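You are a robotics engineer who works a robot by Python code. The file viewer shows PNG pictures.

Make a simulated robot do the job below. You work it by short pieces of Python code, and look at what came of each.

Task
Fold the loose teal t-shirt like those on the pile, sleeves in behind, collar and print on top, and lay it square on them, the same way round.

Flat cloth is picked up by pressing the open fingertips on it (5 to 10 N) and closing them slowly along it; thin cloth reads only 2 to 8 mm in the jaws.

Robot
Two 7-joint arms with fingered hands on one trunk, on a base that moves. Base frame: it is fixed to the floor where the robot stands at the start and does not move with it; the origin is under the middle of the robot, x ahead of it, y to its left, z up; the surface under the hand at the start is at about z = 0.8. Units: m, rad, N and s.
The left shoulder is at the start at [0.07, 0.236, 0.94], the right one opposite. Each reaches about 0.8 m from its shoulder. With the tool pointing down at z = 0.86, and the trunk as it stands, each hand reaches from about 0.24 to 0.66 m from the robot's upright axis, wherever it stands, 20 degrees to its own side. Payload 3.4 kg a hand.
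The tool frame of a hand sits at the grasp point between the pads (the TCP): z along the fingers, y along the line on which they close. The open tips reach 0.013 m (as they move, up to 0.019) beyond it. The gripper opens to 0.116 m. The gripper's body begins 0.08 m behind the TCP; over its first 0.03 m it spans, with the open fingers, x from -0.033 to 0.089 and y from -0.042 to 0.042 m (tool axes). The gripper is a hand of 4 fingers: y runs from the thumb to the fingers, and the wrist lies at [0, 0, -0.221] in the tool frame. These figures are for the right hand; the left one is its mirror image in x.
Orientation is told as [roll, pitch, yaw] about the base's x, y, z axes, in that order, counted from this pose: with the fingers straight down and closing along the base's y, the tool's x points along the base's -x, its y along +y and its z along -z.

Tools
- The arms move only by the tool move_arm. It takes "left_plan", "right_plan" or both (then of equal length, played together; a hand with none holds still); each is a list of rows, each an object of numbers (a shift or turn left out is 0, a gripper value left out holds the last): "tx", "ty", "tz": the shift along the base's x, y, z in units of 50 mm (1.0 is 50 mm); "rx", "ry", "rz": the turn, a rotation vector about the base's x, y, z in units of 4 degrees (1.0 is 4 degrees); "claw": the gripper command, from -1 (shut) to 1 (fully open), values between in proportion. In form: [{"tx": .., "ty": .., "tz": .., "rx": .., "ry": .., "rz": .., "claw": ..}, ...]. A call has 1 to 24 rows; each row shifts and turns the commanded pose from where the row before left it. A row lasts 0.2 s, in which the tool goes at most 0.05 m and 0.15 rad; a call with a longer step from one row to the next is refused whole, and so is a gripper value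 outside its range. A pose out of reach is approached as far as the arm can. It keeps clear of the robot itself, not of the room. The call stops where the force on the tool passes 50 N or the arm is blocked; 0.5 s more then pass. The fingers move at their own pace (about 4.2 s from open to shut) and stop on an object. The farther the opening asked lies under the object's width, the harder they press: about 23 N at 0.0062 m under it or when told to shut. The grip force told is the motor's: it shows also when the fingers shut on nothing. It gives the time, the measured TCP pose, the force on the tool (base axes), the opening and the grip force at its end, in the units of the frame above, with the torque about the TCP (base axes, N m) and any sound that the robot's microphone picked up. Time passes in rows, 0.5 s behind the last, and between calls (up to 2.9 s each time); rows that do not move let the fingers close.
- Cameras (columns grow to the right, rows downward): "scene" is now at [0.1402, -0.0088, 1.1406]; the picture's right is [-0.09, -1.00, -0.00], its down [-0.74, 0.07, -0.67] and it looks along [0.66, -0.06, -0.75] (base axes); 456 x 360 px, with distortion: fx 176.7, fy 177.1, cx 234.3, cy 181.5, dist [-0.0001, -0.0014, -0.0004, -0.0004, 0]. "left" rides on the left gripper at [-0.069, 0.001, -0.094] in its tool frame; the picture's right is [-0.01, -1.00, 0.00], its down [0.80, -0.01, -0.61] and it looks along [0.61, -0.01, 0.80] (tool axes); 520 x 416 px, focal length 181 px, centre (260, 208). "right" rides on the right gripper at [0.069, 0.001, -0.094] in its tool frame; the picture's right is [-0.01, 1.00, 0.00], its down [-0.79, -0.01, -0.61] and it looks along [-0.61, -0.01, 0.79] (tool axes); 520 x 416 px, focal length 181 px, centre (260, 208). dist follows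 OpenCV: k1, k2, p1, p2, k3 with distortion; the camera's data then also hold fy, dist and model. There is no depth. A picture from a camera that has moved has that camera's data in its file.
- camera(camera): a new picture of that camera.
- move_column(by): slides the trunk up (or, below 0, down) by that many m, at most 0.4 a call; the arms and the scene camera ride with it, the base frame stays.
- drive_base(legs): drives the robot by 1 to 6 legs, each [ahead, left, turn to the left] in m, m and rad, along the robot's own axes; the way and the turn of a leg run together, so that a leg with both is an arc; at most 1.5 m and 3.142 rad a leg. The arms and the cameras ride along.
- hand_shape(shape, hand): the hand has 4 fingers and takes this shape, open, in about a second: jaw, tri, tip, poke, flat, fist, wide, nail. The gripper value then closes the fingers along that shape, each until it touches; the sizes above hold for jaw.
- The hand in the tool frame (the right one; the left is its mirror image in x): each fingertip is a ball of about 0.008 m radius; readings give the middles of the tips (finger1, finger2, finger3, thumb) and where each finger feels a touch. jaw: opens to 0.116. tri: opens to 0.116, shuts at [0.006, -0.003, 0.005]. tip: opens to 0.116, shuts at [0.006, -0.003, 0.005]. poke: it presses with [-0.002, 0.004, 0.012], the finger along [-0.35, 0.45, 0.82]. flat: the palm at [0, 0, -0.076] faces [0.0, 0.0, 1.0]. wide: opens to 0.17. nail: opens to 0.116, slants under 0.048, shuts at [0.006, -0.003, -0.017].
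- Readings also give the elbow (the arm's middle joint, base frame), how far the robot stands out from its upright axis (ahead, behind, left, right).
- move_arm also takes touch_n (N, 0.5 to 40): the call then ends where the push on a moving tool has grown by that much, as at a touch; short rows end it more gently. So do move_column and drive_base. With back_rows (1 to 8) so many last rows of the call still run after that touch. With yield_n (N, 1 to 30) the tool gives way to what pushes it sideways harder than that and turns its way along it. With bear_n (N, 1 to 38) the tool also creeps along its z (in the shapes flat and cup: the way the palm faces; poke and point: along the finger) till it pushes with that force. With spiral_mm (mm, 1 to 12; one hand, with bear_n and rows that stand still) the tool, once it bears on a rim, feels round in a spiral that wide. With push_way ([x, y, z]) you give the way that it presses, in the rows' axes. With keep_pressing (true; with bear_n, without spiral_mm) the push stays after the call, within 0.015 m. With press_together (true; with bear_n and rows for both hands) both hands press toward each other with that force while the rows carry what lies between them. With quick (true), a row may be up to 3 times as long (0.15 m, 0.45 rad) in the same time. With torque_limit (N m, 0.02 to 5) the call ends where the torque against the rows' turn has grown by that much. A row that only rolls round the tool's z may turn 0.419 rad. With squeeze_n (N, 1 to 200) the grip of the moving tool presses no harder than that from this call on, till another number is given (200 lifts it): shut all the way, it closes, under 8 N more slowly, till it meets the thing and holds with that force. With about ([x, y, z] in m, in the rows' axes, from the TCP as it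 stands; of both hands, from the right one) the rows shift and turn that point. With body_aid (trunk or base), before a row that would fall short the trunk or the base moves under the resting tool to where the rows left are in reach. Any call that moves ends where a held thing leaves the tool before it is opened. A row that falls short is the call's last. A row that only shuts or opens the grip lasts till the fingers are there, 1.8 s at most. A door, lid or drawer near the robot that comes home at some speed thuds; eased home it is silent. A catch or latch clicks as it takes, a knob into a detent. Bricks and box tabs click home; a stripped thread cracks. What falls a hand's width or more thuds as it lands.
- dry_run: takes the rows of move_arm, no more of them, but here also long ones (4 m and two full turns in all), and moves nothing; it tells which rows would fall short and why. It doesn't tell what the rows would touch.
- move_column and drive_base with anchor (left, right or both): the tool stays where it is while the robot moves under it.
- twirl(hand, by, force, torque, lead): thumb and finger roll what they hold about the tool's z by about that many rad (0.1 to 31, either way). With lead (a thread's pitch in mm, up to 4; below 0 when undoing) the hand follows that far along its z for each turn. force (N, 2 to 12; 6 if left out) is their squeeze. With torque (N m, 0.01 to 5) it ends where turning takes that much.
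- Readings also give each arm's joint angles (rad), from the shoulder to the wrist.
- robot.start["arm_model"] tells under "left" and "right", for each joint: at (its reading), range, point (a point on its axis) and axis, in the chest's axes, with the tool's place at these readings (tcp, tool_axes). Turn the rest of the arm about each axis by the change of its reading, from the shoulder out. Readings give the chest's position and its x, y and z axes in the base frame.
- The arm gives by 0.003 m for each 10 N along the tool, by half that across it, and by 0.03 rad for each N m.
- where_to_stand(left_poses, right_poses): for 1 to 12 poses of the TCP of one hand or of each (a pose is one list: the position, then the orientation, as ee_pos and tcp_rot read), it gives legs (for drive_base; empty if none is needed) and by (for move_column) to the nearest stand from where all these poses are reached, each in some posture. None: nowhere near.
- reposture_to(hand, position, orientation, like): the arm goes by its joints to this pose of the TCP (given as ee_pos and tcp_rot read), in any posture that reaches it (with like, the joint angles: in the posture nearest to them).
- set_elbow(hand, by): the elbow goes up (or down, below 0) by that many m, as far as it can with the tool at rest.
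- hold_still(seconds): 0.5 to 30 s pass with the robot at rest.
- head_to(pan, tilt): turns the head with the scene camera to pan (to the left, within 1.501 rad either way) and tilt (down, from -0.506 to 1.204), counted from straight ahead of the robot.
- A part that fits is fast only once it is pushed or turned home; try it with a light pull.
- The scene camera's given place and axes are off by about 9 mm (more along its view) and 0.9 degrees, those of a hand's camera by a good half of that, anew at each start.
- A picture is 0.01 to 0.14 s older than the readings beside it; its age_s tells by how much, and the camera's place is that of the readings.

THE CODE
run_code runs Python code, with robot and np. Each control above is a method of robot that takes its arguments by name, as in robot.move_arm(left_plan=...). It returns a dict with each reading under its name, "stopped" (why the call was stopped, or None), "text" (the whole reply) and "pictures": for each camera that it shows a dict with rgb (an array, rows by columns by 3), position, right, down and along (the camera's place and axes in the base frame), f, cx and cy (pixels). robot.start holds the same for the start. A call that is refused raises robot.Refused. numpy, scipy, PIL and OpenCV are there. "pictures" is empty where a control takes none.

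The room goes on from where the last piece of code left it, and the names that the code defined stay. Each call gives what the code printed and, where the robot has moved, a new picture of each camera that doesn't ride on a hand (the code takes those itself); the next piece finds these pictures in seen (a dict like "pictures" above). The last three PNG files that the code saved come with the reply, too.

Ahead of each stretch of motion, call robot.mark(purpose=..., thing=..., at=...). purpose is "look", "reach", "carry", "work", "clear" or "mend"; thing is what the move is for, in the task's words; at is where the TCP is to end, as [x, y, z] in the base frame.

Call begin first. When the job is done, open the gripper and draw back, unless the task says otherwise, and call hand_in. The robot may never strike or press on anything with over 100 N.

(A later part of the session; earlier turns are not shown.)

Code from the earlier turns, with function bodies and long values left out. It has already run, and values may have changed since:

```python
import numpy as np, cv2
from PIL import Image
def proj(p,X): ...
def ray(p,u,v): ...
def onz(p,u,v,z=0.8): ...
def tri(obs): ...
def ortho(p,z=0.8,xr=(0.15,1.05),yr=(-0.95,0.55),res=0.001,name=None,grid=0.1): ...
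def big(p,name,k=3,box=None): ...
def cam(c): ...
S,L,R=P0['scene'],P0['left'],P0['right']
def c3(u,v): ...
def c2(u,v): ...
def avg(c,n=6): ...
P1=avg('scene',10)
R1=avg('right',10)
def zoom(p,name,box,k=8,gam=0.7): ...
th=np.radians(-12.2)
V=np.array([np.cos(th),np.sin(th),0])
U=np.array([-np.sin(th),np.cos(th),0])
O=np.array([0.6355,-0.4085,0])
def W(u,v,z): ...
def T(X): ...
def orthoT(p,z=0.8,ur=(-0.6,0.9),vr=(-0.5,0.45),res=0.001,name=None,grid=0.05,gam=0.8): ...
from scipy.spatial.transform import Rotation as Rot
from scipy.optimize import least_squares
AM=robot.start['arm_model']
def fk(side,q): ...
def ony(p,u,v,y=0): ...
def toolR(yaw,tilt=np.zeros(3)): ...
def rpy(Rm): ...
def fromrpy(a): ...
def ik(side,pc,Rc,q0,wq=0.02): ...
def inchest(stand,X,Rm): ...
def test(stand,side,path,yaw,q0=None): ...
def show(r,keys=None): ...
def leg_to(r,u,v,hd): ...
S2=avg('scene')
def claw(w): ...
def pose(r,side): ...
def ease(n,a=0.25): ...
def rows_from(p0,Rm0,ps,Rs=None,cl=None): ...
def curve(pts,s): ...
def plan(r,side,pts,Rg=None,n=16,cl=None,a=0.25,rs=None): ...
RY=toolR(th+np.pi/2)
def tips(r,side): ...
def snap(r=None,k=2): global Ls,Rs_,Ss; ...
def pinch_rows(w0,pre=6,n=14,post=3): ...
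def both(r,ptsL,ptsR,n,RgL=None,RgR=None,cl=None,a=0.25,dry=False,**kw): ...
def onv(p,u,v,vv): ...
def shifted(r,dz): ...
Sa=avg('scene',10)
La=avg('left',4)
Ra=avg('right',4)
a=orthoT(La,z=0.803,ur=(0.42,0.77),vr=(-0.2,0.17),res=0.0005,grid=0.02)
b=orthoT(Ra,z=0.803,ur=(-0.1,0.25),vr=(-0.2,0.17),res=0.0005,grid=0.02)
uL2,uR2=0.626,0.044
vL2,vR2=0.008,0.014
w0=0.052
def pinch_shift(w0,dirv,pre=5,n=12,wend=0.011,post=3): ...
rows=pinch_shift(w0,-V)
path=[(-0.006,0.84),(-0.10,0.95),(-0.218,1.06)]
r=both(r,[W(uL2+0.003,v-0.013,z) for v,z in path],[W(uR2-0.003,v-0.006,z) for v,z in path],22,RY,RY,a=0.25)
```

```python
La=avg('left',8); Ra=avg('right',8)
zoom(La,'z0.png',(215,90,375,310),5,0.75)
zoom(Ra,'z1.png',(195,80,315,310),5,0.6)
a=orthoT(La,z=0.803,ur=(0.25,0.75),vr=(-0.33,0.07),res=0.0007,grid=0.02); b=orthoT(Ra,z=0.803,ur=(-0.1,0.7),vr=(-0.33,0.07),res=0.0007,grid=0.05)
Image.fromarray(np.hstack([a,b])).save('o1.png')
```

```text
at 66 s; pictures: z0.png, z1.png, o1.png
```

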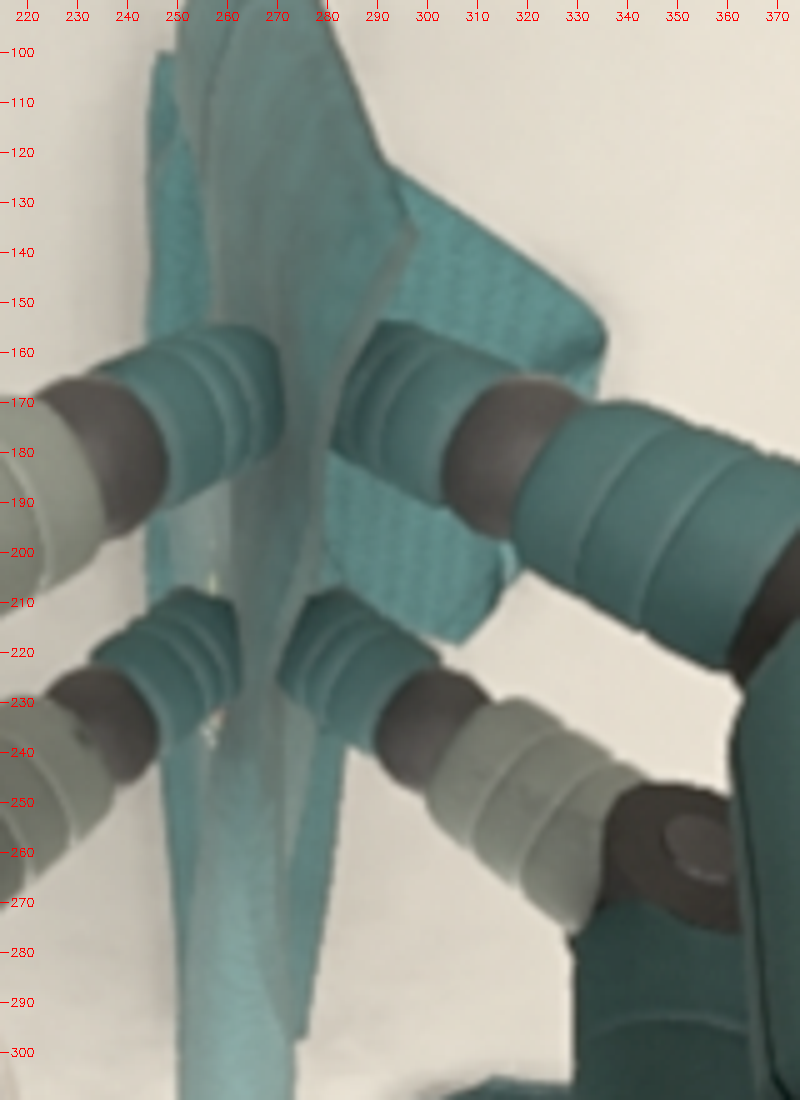

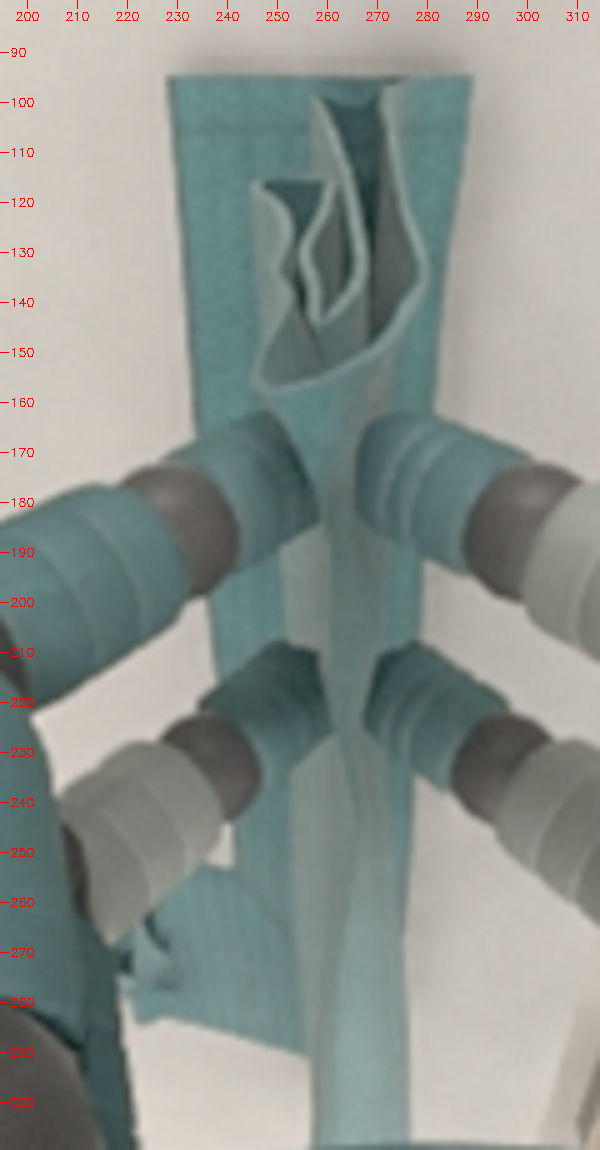

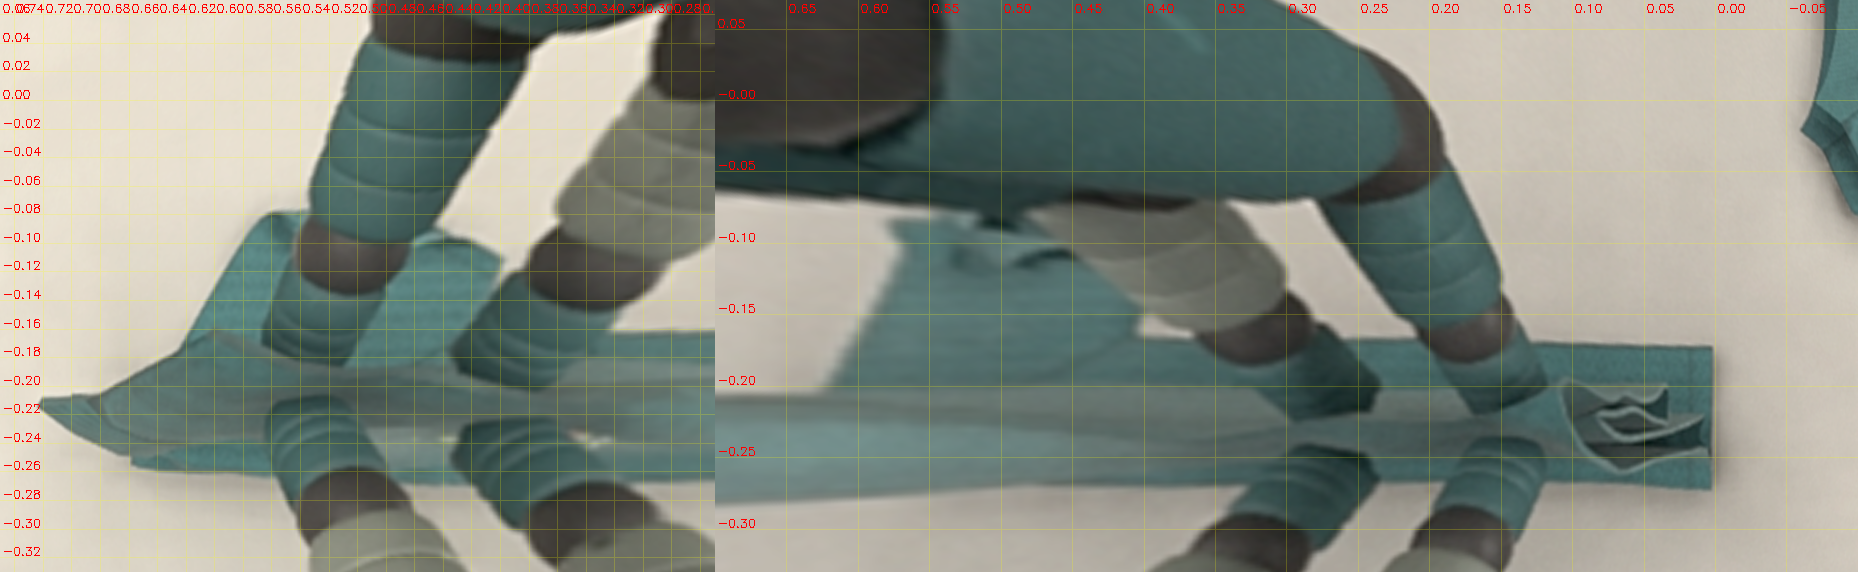

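```python
Ra=avg('right',16)
def enh(p,name,box,k=10,lo=None,hi=None):
    g=p['rgb'][box[1]:box[3],box[0]:box[2]].astype(float)
    m=(g[...,1]-g[...,0])>8; y=g.mean(-1)
    lo=np.percentile(y[m],1) if lo is None else lo; hi=np.percentile(y[m],99) if hi is None else hi
    a=np.clip((y-lo)/(hi-lo),0,1)*255
    Image.fromarray(a.astype(np.uint8)).resize((a.shape[1]*k,a.shape[0]*k),Image.BICUBIC).save(name)
enh(Ra,'z0.png',(205,225,290,310))
for z in(0.805,0.83): print(proj(Ra,W(0.55,-0.21,z)),proj(La,W(0.55,-0.21,z)))
```

```text
[257.25771809 280.41820422] [270.30809138 162.16747341]
[257.17969616 287.30371825] [270.8900419  167.45282091]
at 68 s; pictures: z0.png
```

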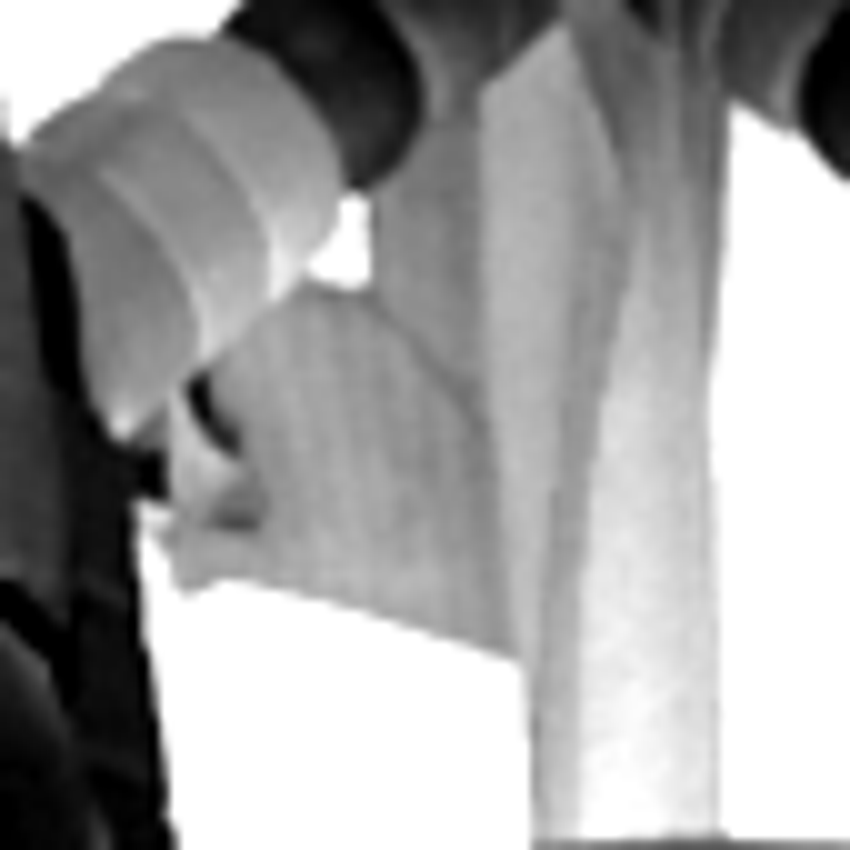

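```python
robot.mark(purpose='work',thing='loose teal t-shirt: fold the far side and sleeve under',at=W(uL2,-0.004,0.829).round(3).tolist())
path=[(-0.195,1.042),(-0.105,0.948),(-0.028,0.855),(-0.003,0.829)]
Rt=toolR(th+np.pi/2,np.radians(9)*U)
r=both(r,[W(uL2+0.003,v-0.002,z) for v,z in path],[W(uR2-0.003,v,z) for v,z in path],24,Rt,Rt,a=0.2)
snap(); orthoT(Ss,z=0.81,name='o0.png',ur=(-0.15,0.85),vr=(-0.42,0.35))
```

```text
stopped None 
time 73.6 
left_ee_pos [0.7632, 0.2073, 0.829]   T=[ 0.6289 -0.0053  0.829 ]
left_tcp_rot [0.155, -0.003, 1.363] 
left_ft_force [-0.7, -0.4, -0.4] 
left_grip_width 0.016 
left_grip_force 22.9 
right_ee_pos [0.6413, -0.368, 0.8293]   T=[ 0.0408 -0.0029  0.8293]
right_tcp_rot [0.157, 0.002, 1.356] 
right_ft_force [-0.4, 0.3, 0.5] 
right_grip_width 0.0131 
right_grip_force 22.8 
robot x, y, heading [0.1541, 0.0325, -0.215] 
chest position [0.1589, 0.0304, 1.1398]
at 74 s; pictures: scene, hands.png, scene.png, o0.png
```

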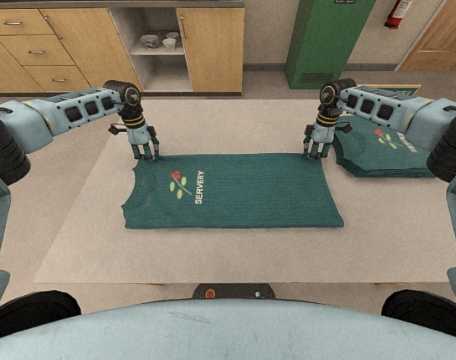

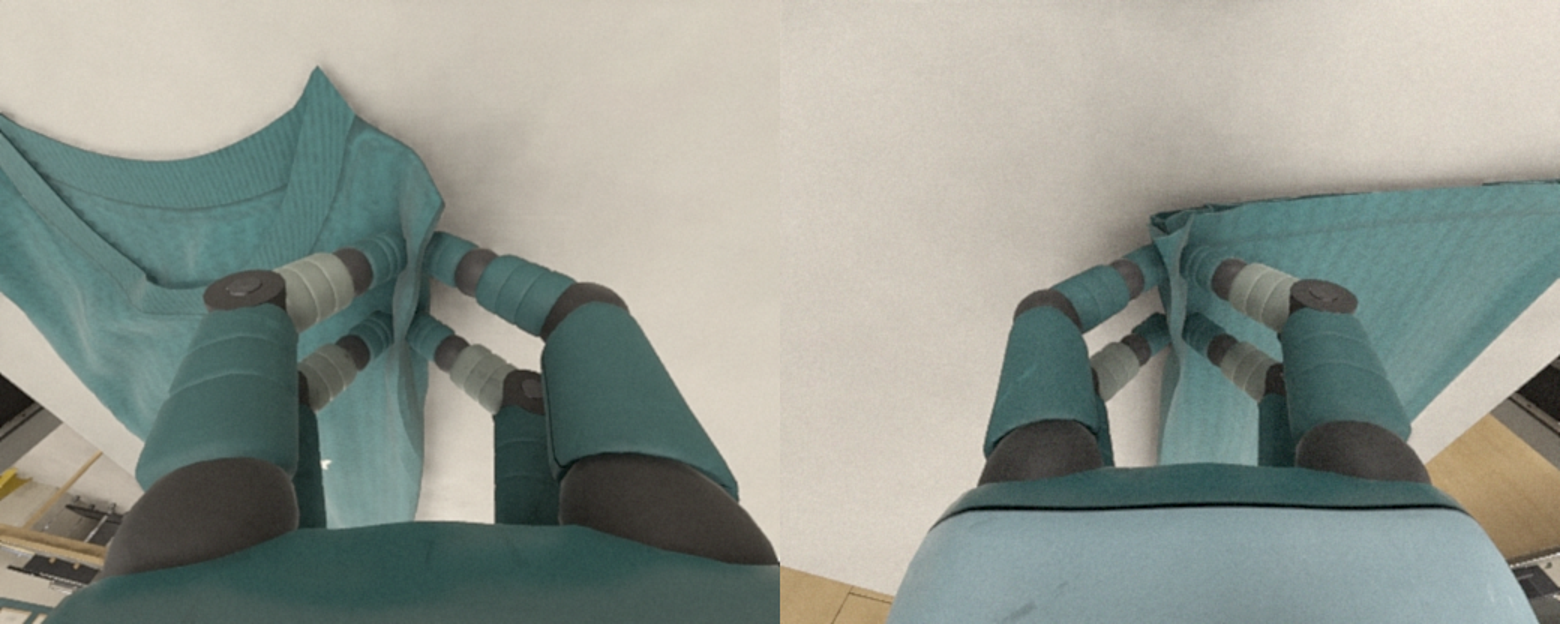

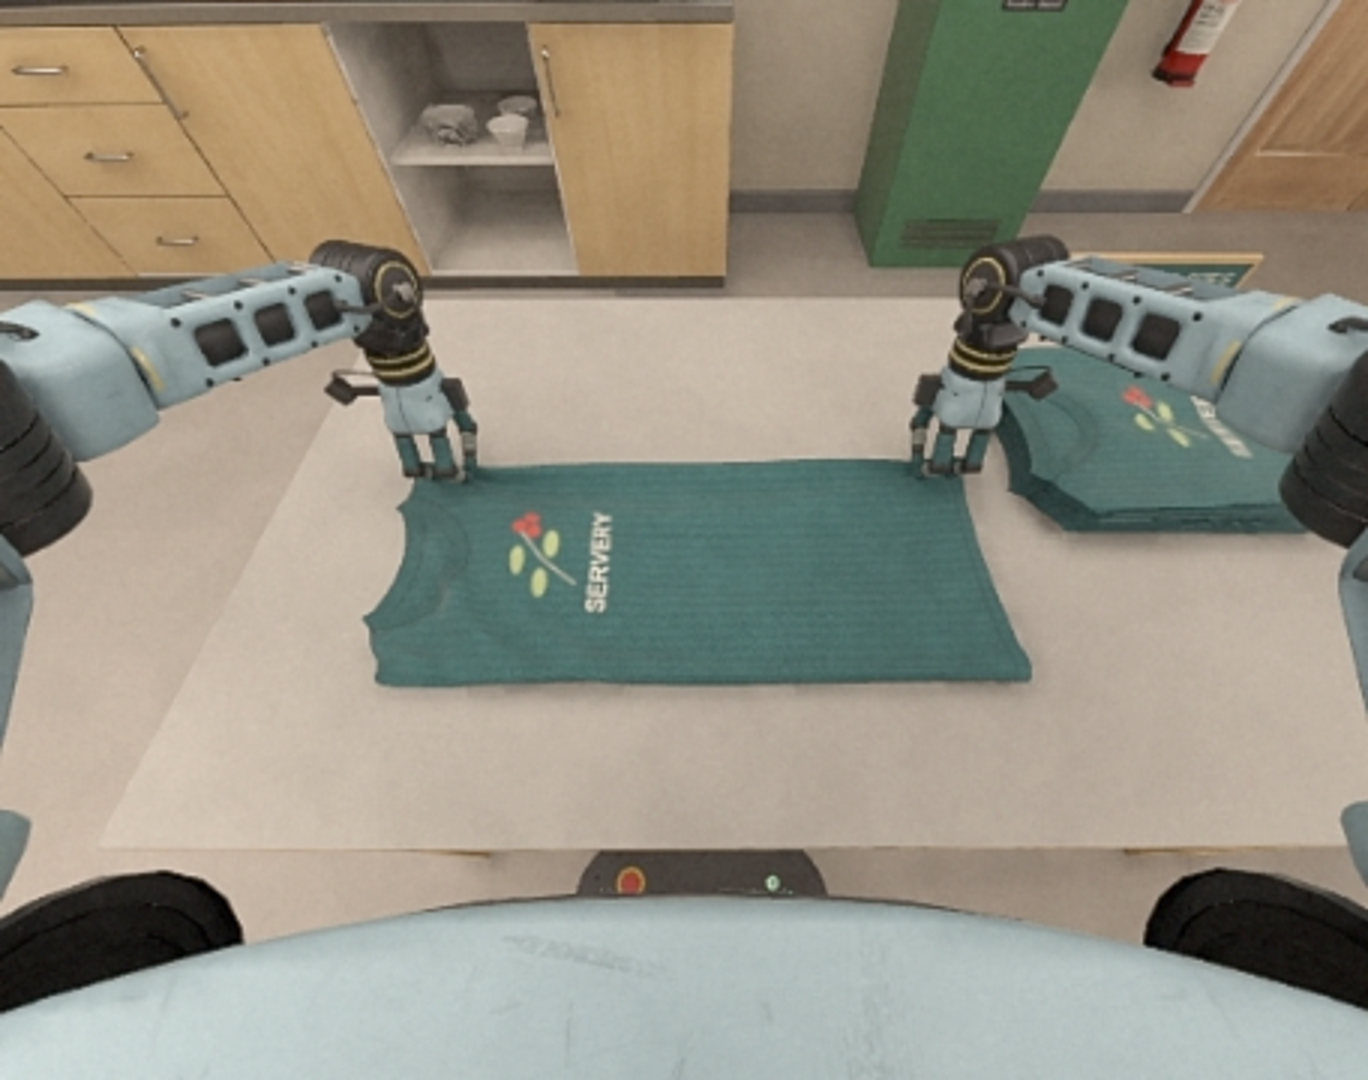

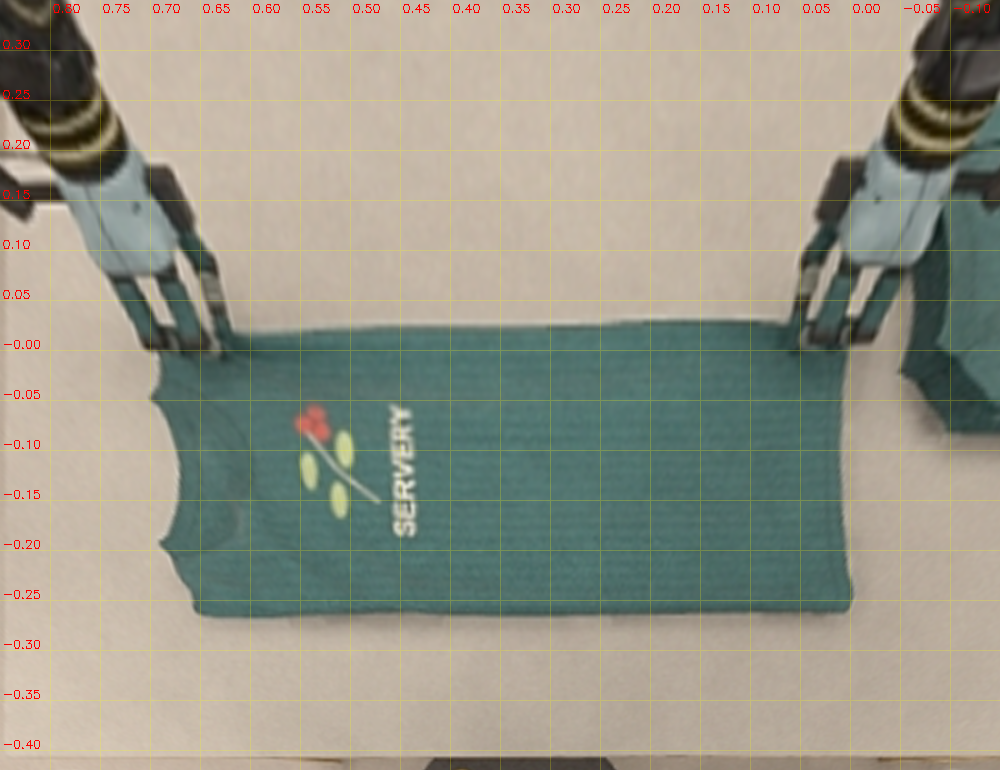

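```python
zoom(S2,'z0.png',(315,100,456,190),9,0.65)
def lims(side,q):
    lo,hi=np.array(AM[side]['range']).T; return np.min(np.minimum(q-lo,hi-q))
def evalstand(st,pathL,pathR):
    # distance shoulder-wrist margin only
    out=[]
    for side,path in(('left',pathL),('right',pathR)):
        sh=np.array(AM[side]['point'][1])
        for (u,v,z) in path:
            pc,_=inchest(st,W(u,v,z+0.221),np.eye(3)); out.append(np.linalg.norm(pc-sh))
    return np.array(out)
lay=[(-0.06,1.17),(-0.2,1.06),(-0.385,0.895)]
pL=[(u,0.14,z) for u,z in lay]; pR=[(u,-0.05,z) for u,z in lay]
for vmax in(-0.46,-0.48,-0.5):
    best=[]
    for hd in np.radians(np.arange(-40,21,5)):
        for u in np.arange(-0.3,0.1,0.02):
            for zc in np.arange(1.1,1.4,0.02):
                d=evalstand((u,vmax,hd,zc),pL,pR); best.append((d.max(),np.degrees(hd),u,zc))
    best.sort(); print(vmax,np.round(best[:4],3))
```

```text
-0.46 [[  0.594 -40.     -0.1     1.24 ]
 [  0.594 -40.     -0.12    1.28 ]
 [  0.595 -40.     -0.12    1.3  ]
 [  0.595 -35.     -0.14    1.26 ]]
-0.48 [[  0.608 -40.     -0.12    1.3  ]
 [  0.609 -35.     -0.14    1.28 ]
 [  0.611 -40.     -0.1     1.24 ]
 [  0.611 -40.     -0.1     1.26 ]]
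-0.5 [[  0.625 -40.     -0.1     1.26 ]
 [  0.625 -35.     -0.14    1.28 ]
 [  0.625 -40.     -0.12    1.3  ]
 [  0.627 -30.     -0.16    1.26 ]]
at 74 s; pictures: z0.png
```

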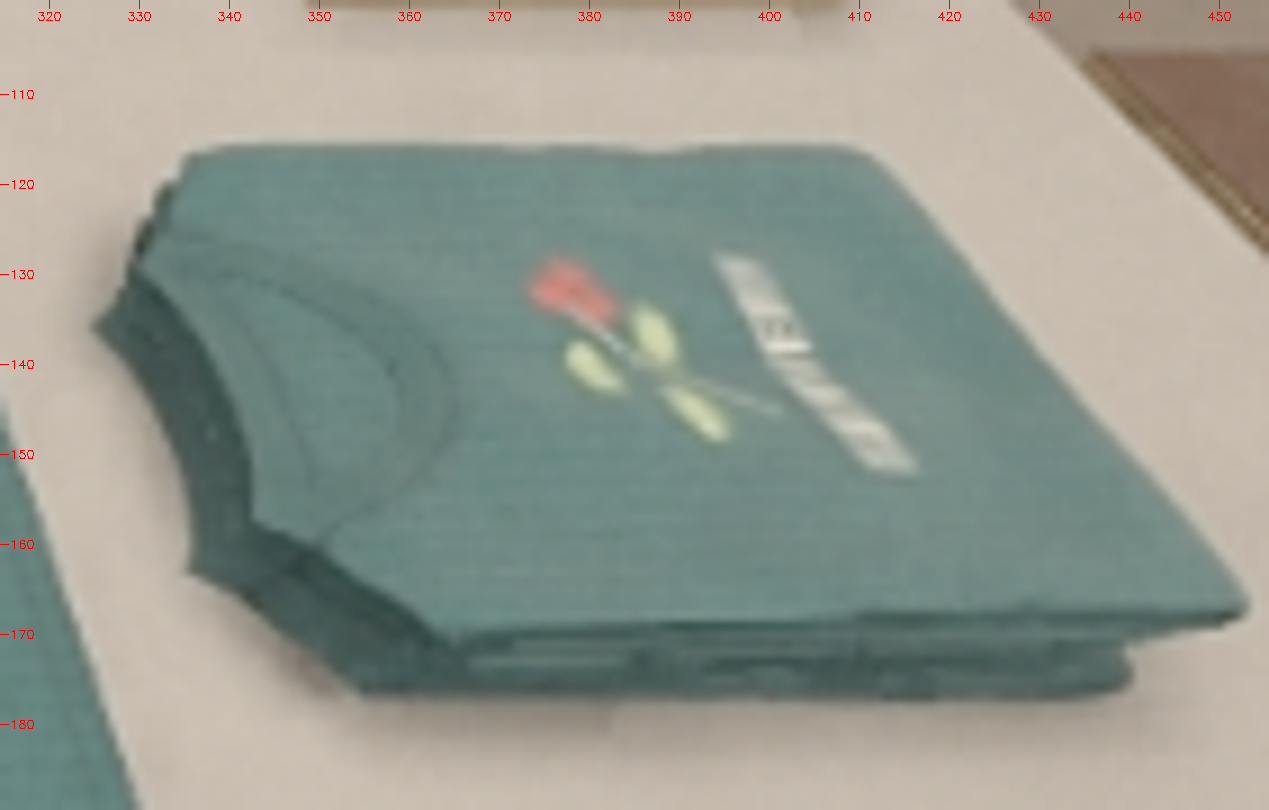

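```python
pp={
'berry':[(P1,275.5,107.3),(S,404.5,107),(R1,54,232.5),(S2,378,131.8)],
'leafA':[(P1,278.5,112),(S,407.5,113.3),(R1,50.5,216.5),(S2,380.5,140.5)],
'leafC':[(P1,289,112.7),(S,422.8,117.7),(R1,24.5,203.5),(S2,392,145.5)],
'topnear':[(P1,272,130.3),(S,389,134),(R1,95,164),(S2,364.5,170.3)],
'botnear':[(P1,335.6,116),(S2,453,167)],
'botfar':[(P1,294.5,96),(S2,410.5,116)],
'topfar':[(P1,239,104.8),(S2,335.5,116.8),(S,354,94.3)],
'necknear':[(P1,252.5,128.5),(S2,342.5,157.5),(S,363.5,125.3)],
'neckfar':[(P1,238.3,113.7),(S2,329.3,129.3),(S,348.5,104.5)],
}
for k,o in pp.items():
    X,e=tri(o); print(k,T(X).round(3),np.abs(e).max(), T(onz(S2,*[q[1:] for q in o if q[0] is S2][0],0.855)).round(3))
def Rlean(beta,phi=0): # beta: wrist toward -u ; phi: wrist toward robot (-v)
    return Rot.from_rotvec(-np.radians(phi)*U).as_matrix()@Rot.from_rotvec(np.radians(beta)*V).as_matrix()@toolR(th)
print(T(O+Rlean(30,10)@[0,0,-0.221]))
def evalstand(st,pathL,pathR):
    out=[]
    for side,path in(('left',pathL),('right',pathR)):
        sh=np.array(AM[side]['point'][1])
        for (u,v,z,Rm) in path:
            pc,_=inchest(st,W(u,v,z)+Rm@[0,0,-0.221],np.eye(3)); out.append(np.linalg.norm(pc-sh))
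    return np.array(out)
for phi in(0,10):
  lay=[(-0.06,1.16,35),(-0.2,1.05,25),(-0.385,0.895,8)]
  pL=[(u,0.14,z,Rlean(b,phi)) for u,z,b in lay]; pR=[(u,-0.05,z,Rlean(b,phi)) for u,z,b in lay]
  for vmax in(-0.46,-0.48):
    best=[]
    for hd in np.radians(np.arange(-40,1,5)):
        for u in np.arange(-0.3,0.0,0.02):
            for zc in np.arange(1.1,1.34,0.02):
                d=evalstand((u,vmax,hd,zc),pL,pR); best.append((d.max(),np.degrees(hd),u,zc))
    best.sort(); print(phi,vmax,np.round(best[:3],3))
```

```text
berry [-0.222  0.087  0.859] 1.8 [-0.229  0.096  0.855]
leafA [-0.209  0.04   0.86 ] 1.7 [-0.218  0.05   0.855]
leafC [-0.241  0.016  0.86 ] 1.6 [-0.249  0.024  0.855]
topnear [-0.094 -0.094  0.861] 1.4 [-0.104 -0.087  0.855]
botnear [-0.405 -0.075  0.855] 0.7 [-0.408 -0.074  0.855]
botfar [-0.394  0.184  0.859] 1.1 [-0.407  0.191  0.855]
topfar [-0.091  0.186  0.855] 0.3 [-0.092  0.186  0.855]
necknear [-0.058 -0.022  0.842] 0.4 [-0.049 -0.032  0.855]
neckfar [-0.061  0.132  0.837] 0.7 [-0.044  0.11   0.855]
[-0.1105     -0.03323481  0.18848395]
0 -0.46 [[  0.562 -30.     -0.24    1.24 ]
 [  0.563 -35.     -0.2     1.22 ]
 [  0.563 -35.     -0.22    1.26 ]]
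0 -0.48 [[  0.578 -30.     -0.24    1.24 ]
 [  0.578 -40.     -0.18    1.26 ]
 [  0.578 -35.     -0.2     1.22 ]]
10 -0.46 [[  0.534 -40.     -0.18    1.24 ]
 [  0.535 -30.     -0.24    1.24 ]
 [  0.535 -35.     -0.22    1.26 ]]
10 -0.48 [[  0.55  -35.     -0.2     1.22 ]
 [  0.551 -30.     -0.24    1.24 ]
 [  0.552 -35.     -0.22    1.28 ]]
at 74 s; pictures: none, as the robot has not moved
```

```python
uH=0.333; vF,vNn=-0.027,-0.217; w3=0.076
RH=toolR(th)
robot.mark(purpose='reach',thing='loose teal t-shirt, half line of the folded strip',at=W(uH,vF,0.89).round(3).tolist())
op=[dict(claw=claw(w3),tz=0.02) for _ in range(6)]
q=shifted(r,0.006)
lp=op+plan(q,'left',[W(uL2+0.002,-0.003,0.875),W(0.5,-0.01,0.905),W(uH,vF,0.89)],RH,18,None,rs=(0.08,1))
rp=op+plan(q,'right',[W(uR2-0.002,-0.002,0.875),W(0.17,-0.12,0.905),W(uH,vNn,0.89)],RH,18,None,rs=(0.08,1))
d=robot.dry_run(left_plan=lp,right_plan=rp)['text']; print(d)
if d.startswith('every'):
    r=robot.move_arm(left_plan=lp,right_plan=rp); print(r['text']); snap()
    orthoT(Ss,z=0.81,name='o0.png',ur=(-0.15,0.85),vr=(-0.42,0.35))
```

```text
every row is in reach
left fingertips at the last pose, as now bent (base frame): [[0.699, -0.075, 0.889], [0.662, -0.065, 0.888], [0.659, -0.081, 0.888], [0.695, -0.092, 0.888]]
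right fingertips at the last pose, as now bent (base frame): [[0.476, -0.028, 0.889], [0.513, -0.034, 0.888], [0.51, -0.051, 0.887], [0.473, -0.044, 0.888]]
time: 78.9
left_ee_pos: [0.6792, -0.0773, 0.89]
left_tcp_rot: [-0.002, 0.0, -0.213]
left_ft_force: [-5.4, 1.7, -5.8]
left_wrist_torque: [-0.26, -0.8, 0.09]
left_grip_width: 0.0772
left_grip_force: 0.1
left_shape: jaw
left_fingertips: [[-0.0188, 0.0464, 0.0051], [0.0191, 0.0459, 0.0053], [0.0197, -0.0459, 0.005], [-0.0189, -0.0463, 0.0043]]
left_joint angles: [1.641, 0.127, -1.773, 1.14, -1.428, 1.422, -0.574]
left_elbow: [0.543, 0.195, 1.153]
right_ee_pos: [0.4936, -0.0376, 0.8904]
right_tcp_rot: [-0.002, -0.002, -0.215]
right_ft_force: [-1.0, -5.3, -1.2]
right_wrist_torque: [0.74, -0.09, -0.03]
right_grip_width: 0.0752
right_grip_force: 0.0
right_shape: jaw
right_fingertips: [[0.0182, 0.0466, 0.0051], [-0.0196, 0.0465, 0.0053], [-0.0187, -0.0465, 0.0041], [0.0174, -0.0453, 0.004]]
right_joint angles: [2.292, 0.037, -2.248, 1.984, -0.965, 0.826, 3.014]
right_elbow: [0.388, -0.248, 1.307]
left joints allow a turn about the tool's z of: [2.269, -3.665]
right joints allow a turn about the tool's z of: [0.349, -6.109]
trunk travel left (down, up): [-0.647, 0.293]
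robot x, y, heading: [0.1541, 0.0325, -0.215]
stands out: [0.63, 0.26, 0.31, 0.3]
chest position: [0.1584, 0.0306, 1.1395]
chest axes: [[0.977, -0.2131, -0.0032], [0.2131, 0.977, -0.0001], [0.0031, -0.0006, 1.0]]
head pan, tilt: [0.002, 1.0]
at 79 s; pictures: scene, hands.png, scene.png, o0.png
```

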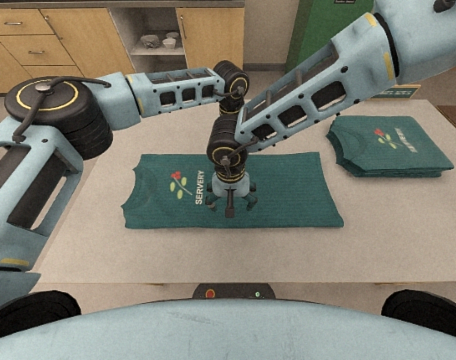

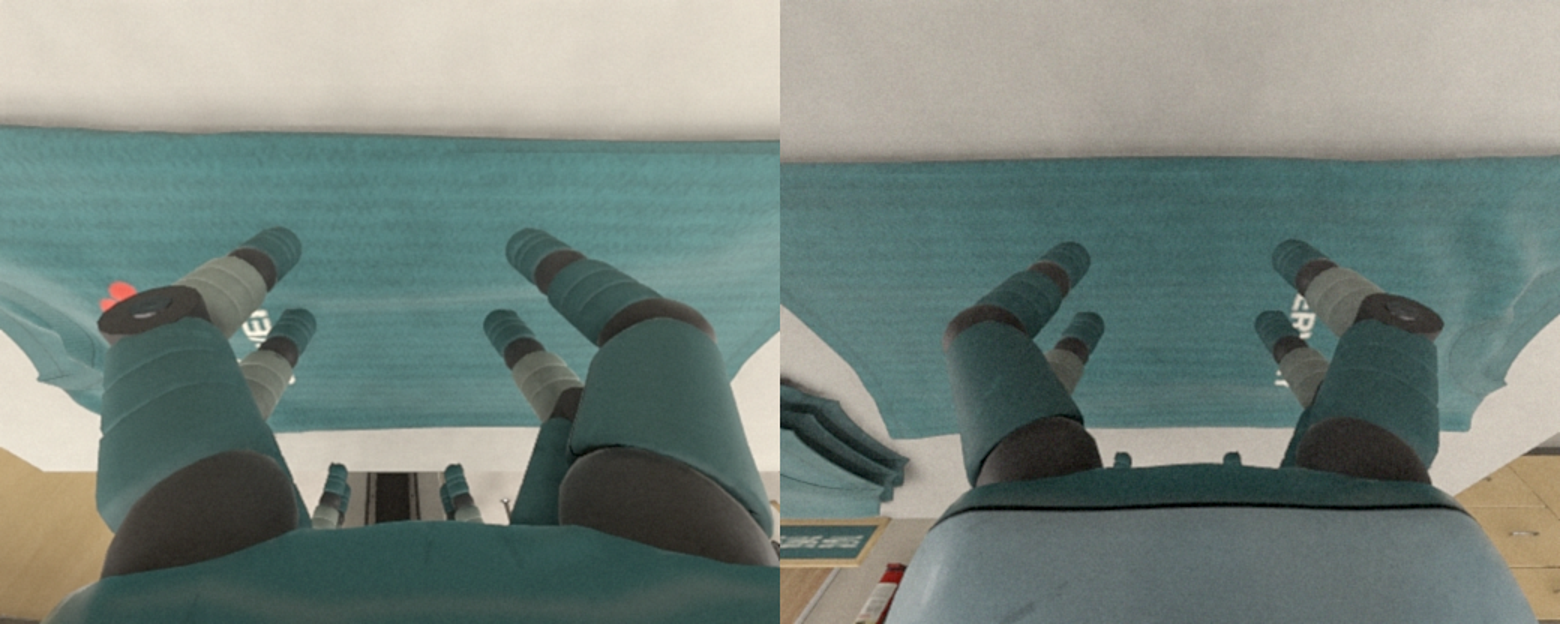

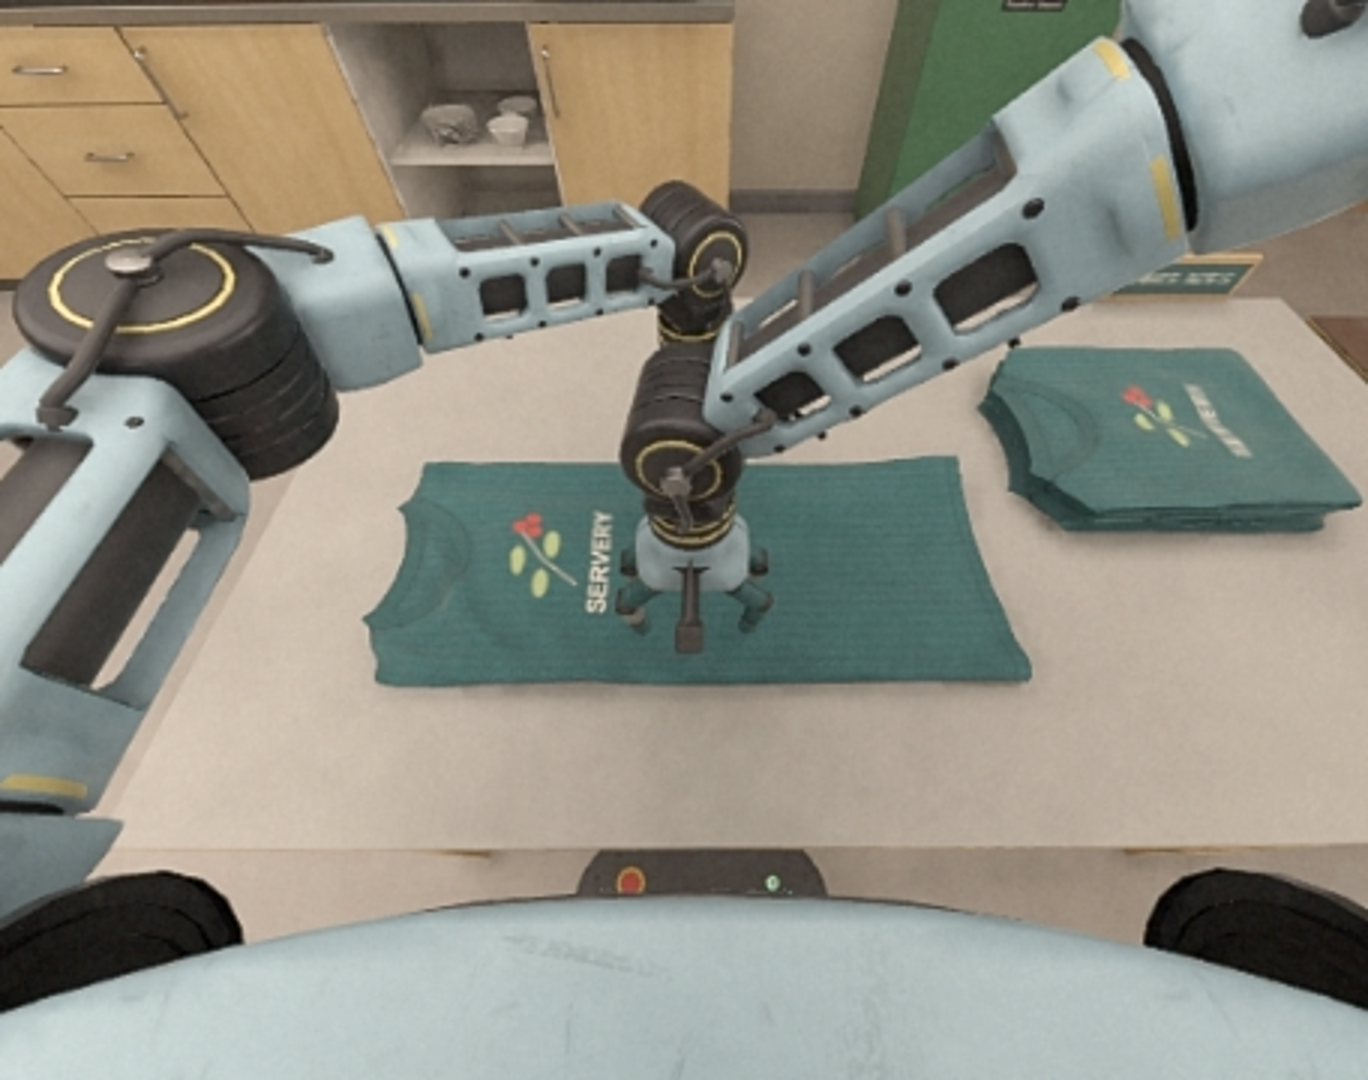

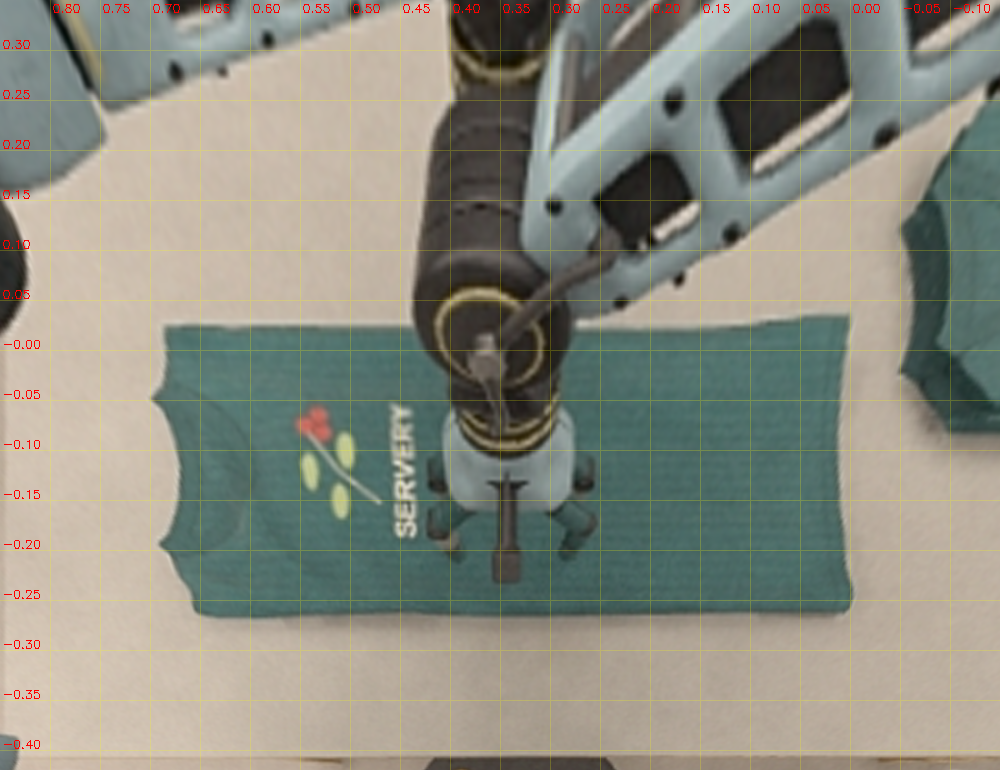

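```python
La=avg('left',4); Ra=avg('right',4); Sa=avg('scene',6)
# edges at the half line, by rays of both hand cameras
def edge_row(p,col,r0,r1):
    g=p['rgb'][r0:r1,col-3:col+4].astype(float).mean(1); t=g[:,1]-g[:,0]
    m=(t.max()+t.min())/2; i=np.where(np.diff(np.sign(t-m))!=0)[0][0]
    return r0+i+(m-t[i])/(t[i+1]-t[i])
for nm,p,c,a,b in[('L far',La,265,60,120),('L near',La,262,270,300),('R near',Ra,262,80,130),('R far',Ra,262,270,300)]:
    v=edge_row(p,c,a,b); print(nm,round(v,1),T(onz(p,c,v,0.808)).round(4),T(onz(p,c,v,0.815)).round(4))
a=orthoT(La,z=0.81,ur=(-0.05,0.75),vr=(-0.32,0.07),grid=0.05); b=orthoT(Ra,z=0.81,ur=(-0.05,0.75),vr=(-0.32,0.07),grid=0.05)
Image.fromarray(np.vstack([a,b])).save('o1.png')
def test2(st,side,path,q):
    for (u,v,z,Rm) in path:
        pc,Rc=inchest(st,W(u,v,z),Rm); q,ep,er,pts=ik(side,pc,Rc,q)
        print(side,(u,v,z),'err %.3f %.3f'%(ep,er),q.round(2),'elbow',pts[3].round(2))
    return q
hd=np.radians(-30)
for side,v0,v1 in(('left',-0.026,0.147),('right',-0.216,-0.043)):
    q=np.array(r[side+'_joint angles'])
    q=test2((0.35,-0.643,hd,1.14),side,[(0.333,v0,0.89,RH),(0.333,v0,0.82,RH)],q)
    q=test2((0.35,-0.643,hd,1.23),side,[(0.333,v0,0.91,RH),(0.40,v0,1.04,Rlean(18,4)),(0.49,v0,1.16,Rlean(35,8))],q)
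    q=test2((-0.23,-0.47,hd,1.23),side,[(-0.09,v1,1.16,Rlean(35,8)),(-0.2,v1,1.05,Rlean(25,8)),(-0.385,v1,0.895,Rlean(8,8))],q)
```

```text
L far 90.5 [0.3292 0.0286 0.808 ] [0.3294 0.0291 0.815 ]
L near 285.1 [ 0.3274 -0.2709  0.808 ] [ 0.3277 -0.2585  0.815 ]
R near 104.6 [ 0.334  -0.2618  0.808 ] [ 0.3339 -0.2627  0.815 ]
R far 284.2 [0.3326 0.0258 0.808 ] [0.3326 0.0135 0.815 ]
left (0.333, -0.026, 0.89) err 0.000 0.000 [ 1.69  0.84 -1.84  1.39 -1.46  1.41 -0.51] elbow [0.27 0.42 0.02]
left (0.333, -0.026, 0.82) err 0.000 0.000 [ 1.56  0.8  -1.88  1.33 -1.5   1.27 -0.52] elbow [ 0.28  0.41 -0.01]
left (0.333, -0.026, 0.91) err 0.000 0.000 [ 1.56  0.8  -1.88  1.33 -1.5   1.27 -0.52] elbow [ 0.28  0.41 -0.01]
left (0.4, -0.026, 1.04) err 0.000 0.000 [ 1.86  0.86 -1.92  1.47 -1.57  1.71 -0.47] elbow [0.26 0.43 0.05]
left (0.49, -0.026, 1.16) err 0.000 0.000 [ 2.22  0.89 -2.14  1.52 -1.62  2.01 -0.58] elbow [0.23 0.43 0.1 ]
left (-0.09, 0.147, 1.16) err 0.000 0.000 [ 2.22  0.89 -2.14  1.52 -1.62  2.01 -0.58] elbow [0.23 0.43 0.1 ]
left (-0.2, 0.147, 1.05) err 0.000 0.000 [ 1.94  0.69 -2.07  1.42 -1.54  1.72 -0.39] elbow [0.28 0.39 0.07]
left (-0.385, 0.147, 0.895) err 0.000 0.000 [ 1.51  0.19 -1.97  0.77 -1.5   1.31 -0.43] elbow [ 0.34  0.26 -0.03]
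right (0.333, -0.216, 0.89) err 0.002 0.012 [ 1.5  -0.4  -1.6   1.03 -1.62  1.52  2.48] elbow [ 0.31 -0.1  -0.02]
right (0.333, -0.216, 0.82) err 0.004 0.021 [ 1.26 -0.4  -1.58  0.99 -1.87  1.49  2.44] elbow [ 0.3  -0.1  -0.07]
right (0.333, -0.216, 0.91) err 0.004 0.021 [ 1.26 -0.4  -1.57  0.99 -1.88  1.49  2.44] elbow [ 0.3  -0.1  -0.07]
right (0.4, -0.216, 1.04) err 0.000 0.000 [ 1.39 -0.4  -1.31  1.11 -1.74  1.49  2.5 ] elbow [ 0.31 -0.1  -0.04]
right (0.49, -0.216, 1.16) err 0.007 0.035 [ 1.93 -0.4  -1.56  1.1  -0.95  0.99  2.44] elbow [ 0.29 -0.1   0.09]
right (-0.09, -0.043, 1.16) err 0.007 0.035 [ 1.94 -0.4  -1.57  1.1  -0.94  0.99  2.44] elbow [ 0.29 -0.1   0.09]
right (-0.2, -0.043, 1.05) err 0.000 0.000 [ 1.86 -0.21 -1.8   1.32 -1.04  0.95  2.41] elbow [ 0.32 -0.15  0.07]
right (-0.385, -0.043, 0.895) err 0.000 0.000 [ 1.75 -0.01 -2.17  1.43 -1.26  0.82  2.33] elbow [ 0.34 -0.21  0.03]
at 79 s; pictures: o1.png
```

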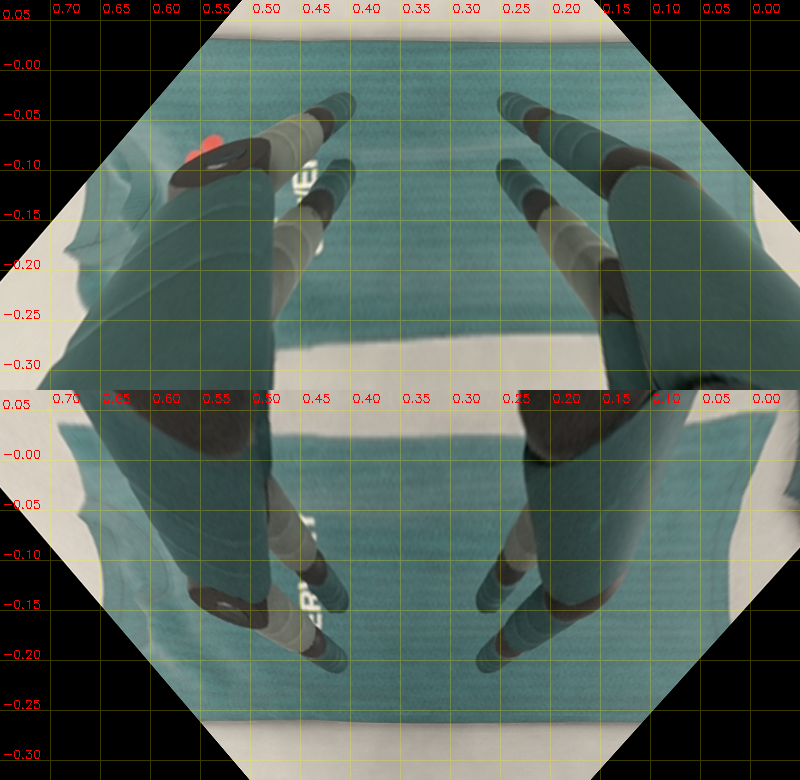

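```python
def ikm(side,pc,Rc,q0,mg=0.1):
    m=AM[side]; lo,hi=np.array(m['range']).T; lo=lo+mg; hi=hi-mg; lo[3]=0.4
    def f(q):
        p,Rm,_=fk(side,q)
        return np.r_[(p-pc)*10,Rot.from_matrix(Rm@Rc.T).as_rotvec()*2,(q-q0)*0.003]
    s=least_squares(f,np.clip(q0,lo+1e-3,hi-1e-3),bounds=(lo,hi),max_nfev=40)
    return s.x,np.linalg.norm(s.fun[:6])/10
def feas(st,side,path,q):
    es=[]
    for (u,v,z,Rm) in path:
        pc,Rc=inchest(st,W(u,v,z),Rm); q,e=ikm(side,pc,Rc,q); es.append(e)
    return np.round(es,3)
qL=np.array([1.9,0.7,-2.0,1.3,-1.5,1.5,-0.5]); qR=np.array([1.8,-0.1,-1.8,1.3,-1.2,1.1,2.4])
import time; t0=time.time()
for hdd,u in[(-20,-0.24),(-25,-0.2),(-25,-0.24),(-30,-0.16),(-30,-0.2),(-35,-0.16)]:
    st=(u,-0.47,np.radians(hdd),1.23)
    lay=[(-0.06,1.16,35),(-0.10,1.15,35),(-0.2,1.05,25),(-0.385,0.895,8)]
    print(hdd,u,feas(st,'left',[(a,0.147,z,Rlean(b,8)) for a,z,b in lay],qL),feas(st,'right',[(a,-0.043,z,Rlean(b,8)) for a,z,b in lay],qR))
print(time.time()-t0)
for hdd,u,v in[(-25,0.38,-0.60),(-25,0.42,-0.64),(-30,0.40,-0.60),(-30,0.44,-0.64),(-25,0.36,-0.56)]:
    st=(u,v,np.radians(hdd),1.14)
    print(hdd,u,v,feas(st,'left',[(0.333,-0.026,0.82,RH)],qL),feas(st,'right',[(0.333,-0.216,0.82,RH)],qR))
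```

```text
-20 -0.24 [0.   0.   0.   0.01] [0.011 0.    0.    0.   ]
-25 -0.2 [0.    0.    0.    0.014] [0.007 0.    0.    0.   ]
-25 -0.24 [0. 0. 0. 0.] [0.031 0.006 0.    0.   ]
-30 -0.16 [0.    0.    0.    0.018] [0.004 0.    0.    0.   ]
-30 -0.2 [0. 0. 0. 0.] [0.027 0.004 0.    0.   ]
-35 -0.16 [0.    0.    0.    0.004] [0.024 0.003 0.    0.   ]
1.3312335014343262
-25 0.38 -0.6 [0.] [0.]
-25 0.42 -0.64 [0.] [0.]
-30 0.4 -0.6 [0.] [0.]
-30 0.44 -0.64 [0.] [0.]
-25 0.36 -0.56 [0.] [0.]
at 79 s; pictures: none, as the robot has not moved
```

```python
robot.mark(purpose='reach',thing='loose teal t-shirt, half line of the folded strip',at=W(uH,-0.024,0.82).round(3).tolist())
leg=leg_to(r,0.41,-0.64,np.radians(-25)); print(leg)
r=robot.drive_base(legs=[leg],anchor='both'); print(r['text'])
print(T(np.r_[r['robot x, y, heading'][:2],0]),np.degrees(r['robot x, y, heading'][2]-th)); show(r)
snap()
```

```text
[-0.09272575618687008, 0.06266517767631877, -0.43426248174189064]
time: 83.2
left_ee_pos: [0.6752, -0.081, 0.8901]
left_tcp_rot: [-0.002, 0.0, -0.225]
left_ft_force: [-3.0, 2.5, -4.3]
left_wrist_torque: [-0.37, -0.47, 0.06]
left_grip_width: 0.0772
left_grip_force: 0.1
left_shape: jaw
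left_fingertips: [[-0.0188, 0.0464, 0.0051], [0.0191, 0.0459, 0.0053], [0.0197, -0.0459, 0.005], [-0.0189, -0.0463, 0.0043]]
left_joint angles: [1.646, 0.506, -1.791, 1.154, -1.438, 1.426, -0.506]
left_elbow: [0.561, 0.202, 1.152]
right_ee_pos: [0.49, -0.0397, 0.8898]
right_tcp_rot: [0.005, 0.0, -0.227]
right_ft_force: [-2.3, -3.2, -1.3]
right_wrist_torque: [0.47, -0.28, -0.02]
right_grip_width: 0.0752
right_grip_force: 0.1
right_shape: jaw
right_fingertips: [[0.0182, 0.0466, 0.0051], [-0.0196, 0.0465, 0.0053], [-0.0187, -0.0465, 0.0041], [0.0174, -0.0453, 0.004]]
right_joint angles: [2.004, -0.215, -2.124, 1.361, -0.951, 1.093, 2.436]
right_elbow: [0.249, -0.187, 1.236]
trunk travel left (down, up): [-0.646, 0.294]
robot x, y, heading: [0.0977, 0.1277, -0.657]
stands out: [0.68, 0.26, 0.42, 0.3]
chest position: [0.0989, 0.1262, 1.1395]
chest axes: [[0.7909, -0.612, -0.0033], [0.612, 0.7909, -0.0013], [0.0034, -0.001, 1.0]]
head pan, tilt: [0.002, 1.0]
[ 0.41043993 -0.63896662  0.        ] -25.44332714009509
stopped None 
time 83.2 
left_ee_pos [0.6752, -0.081, 0.8901]   T=[ 0.3285 -0.0304  0.8901]
left_tcp_rot [-0.002, 0.0, -0.225] 
left_ft_force [-3.0, 2.5, -4.3] 
left_grip_width 0.0772 
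left_grip_force 0.1 
right_ee_pos [0.49, -0.0397, 0.8898]   T=[ 0.3297 -0.2202  0.8898]
right_tcp_rot [0.005, 0.0, -0.227] 
right_ft_force [-2.3, -3.2, -1.3] 
right_grip_width 0.0752 
right_grip_force 0.1 
robot x, y, heading [0.0977, 0.1277, -0.657] 
chest position [0.0989, 0.1262, 1.1395]
at 83 s; pictures: scene, hands.png, scene.png
```

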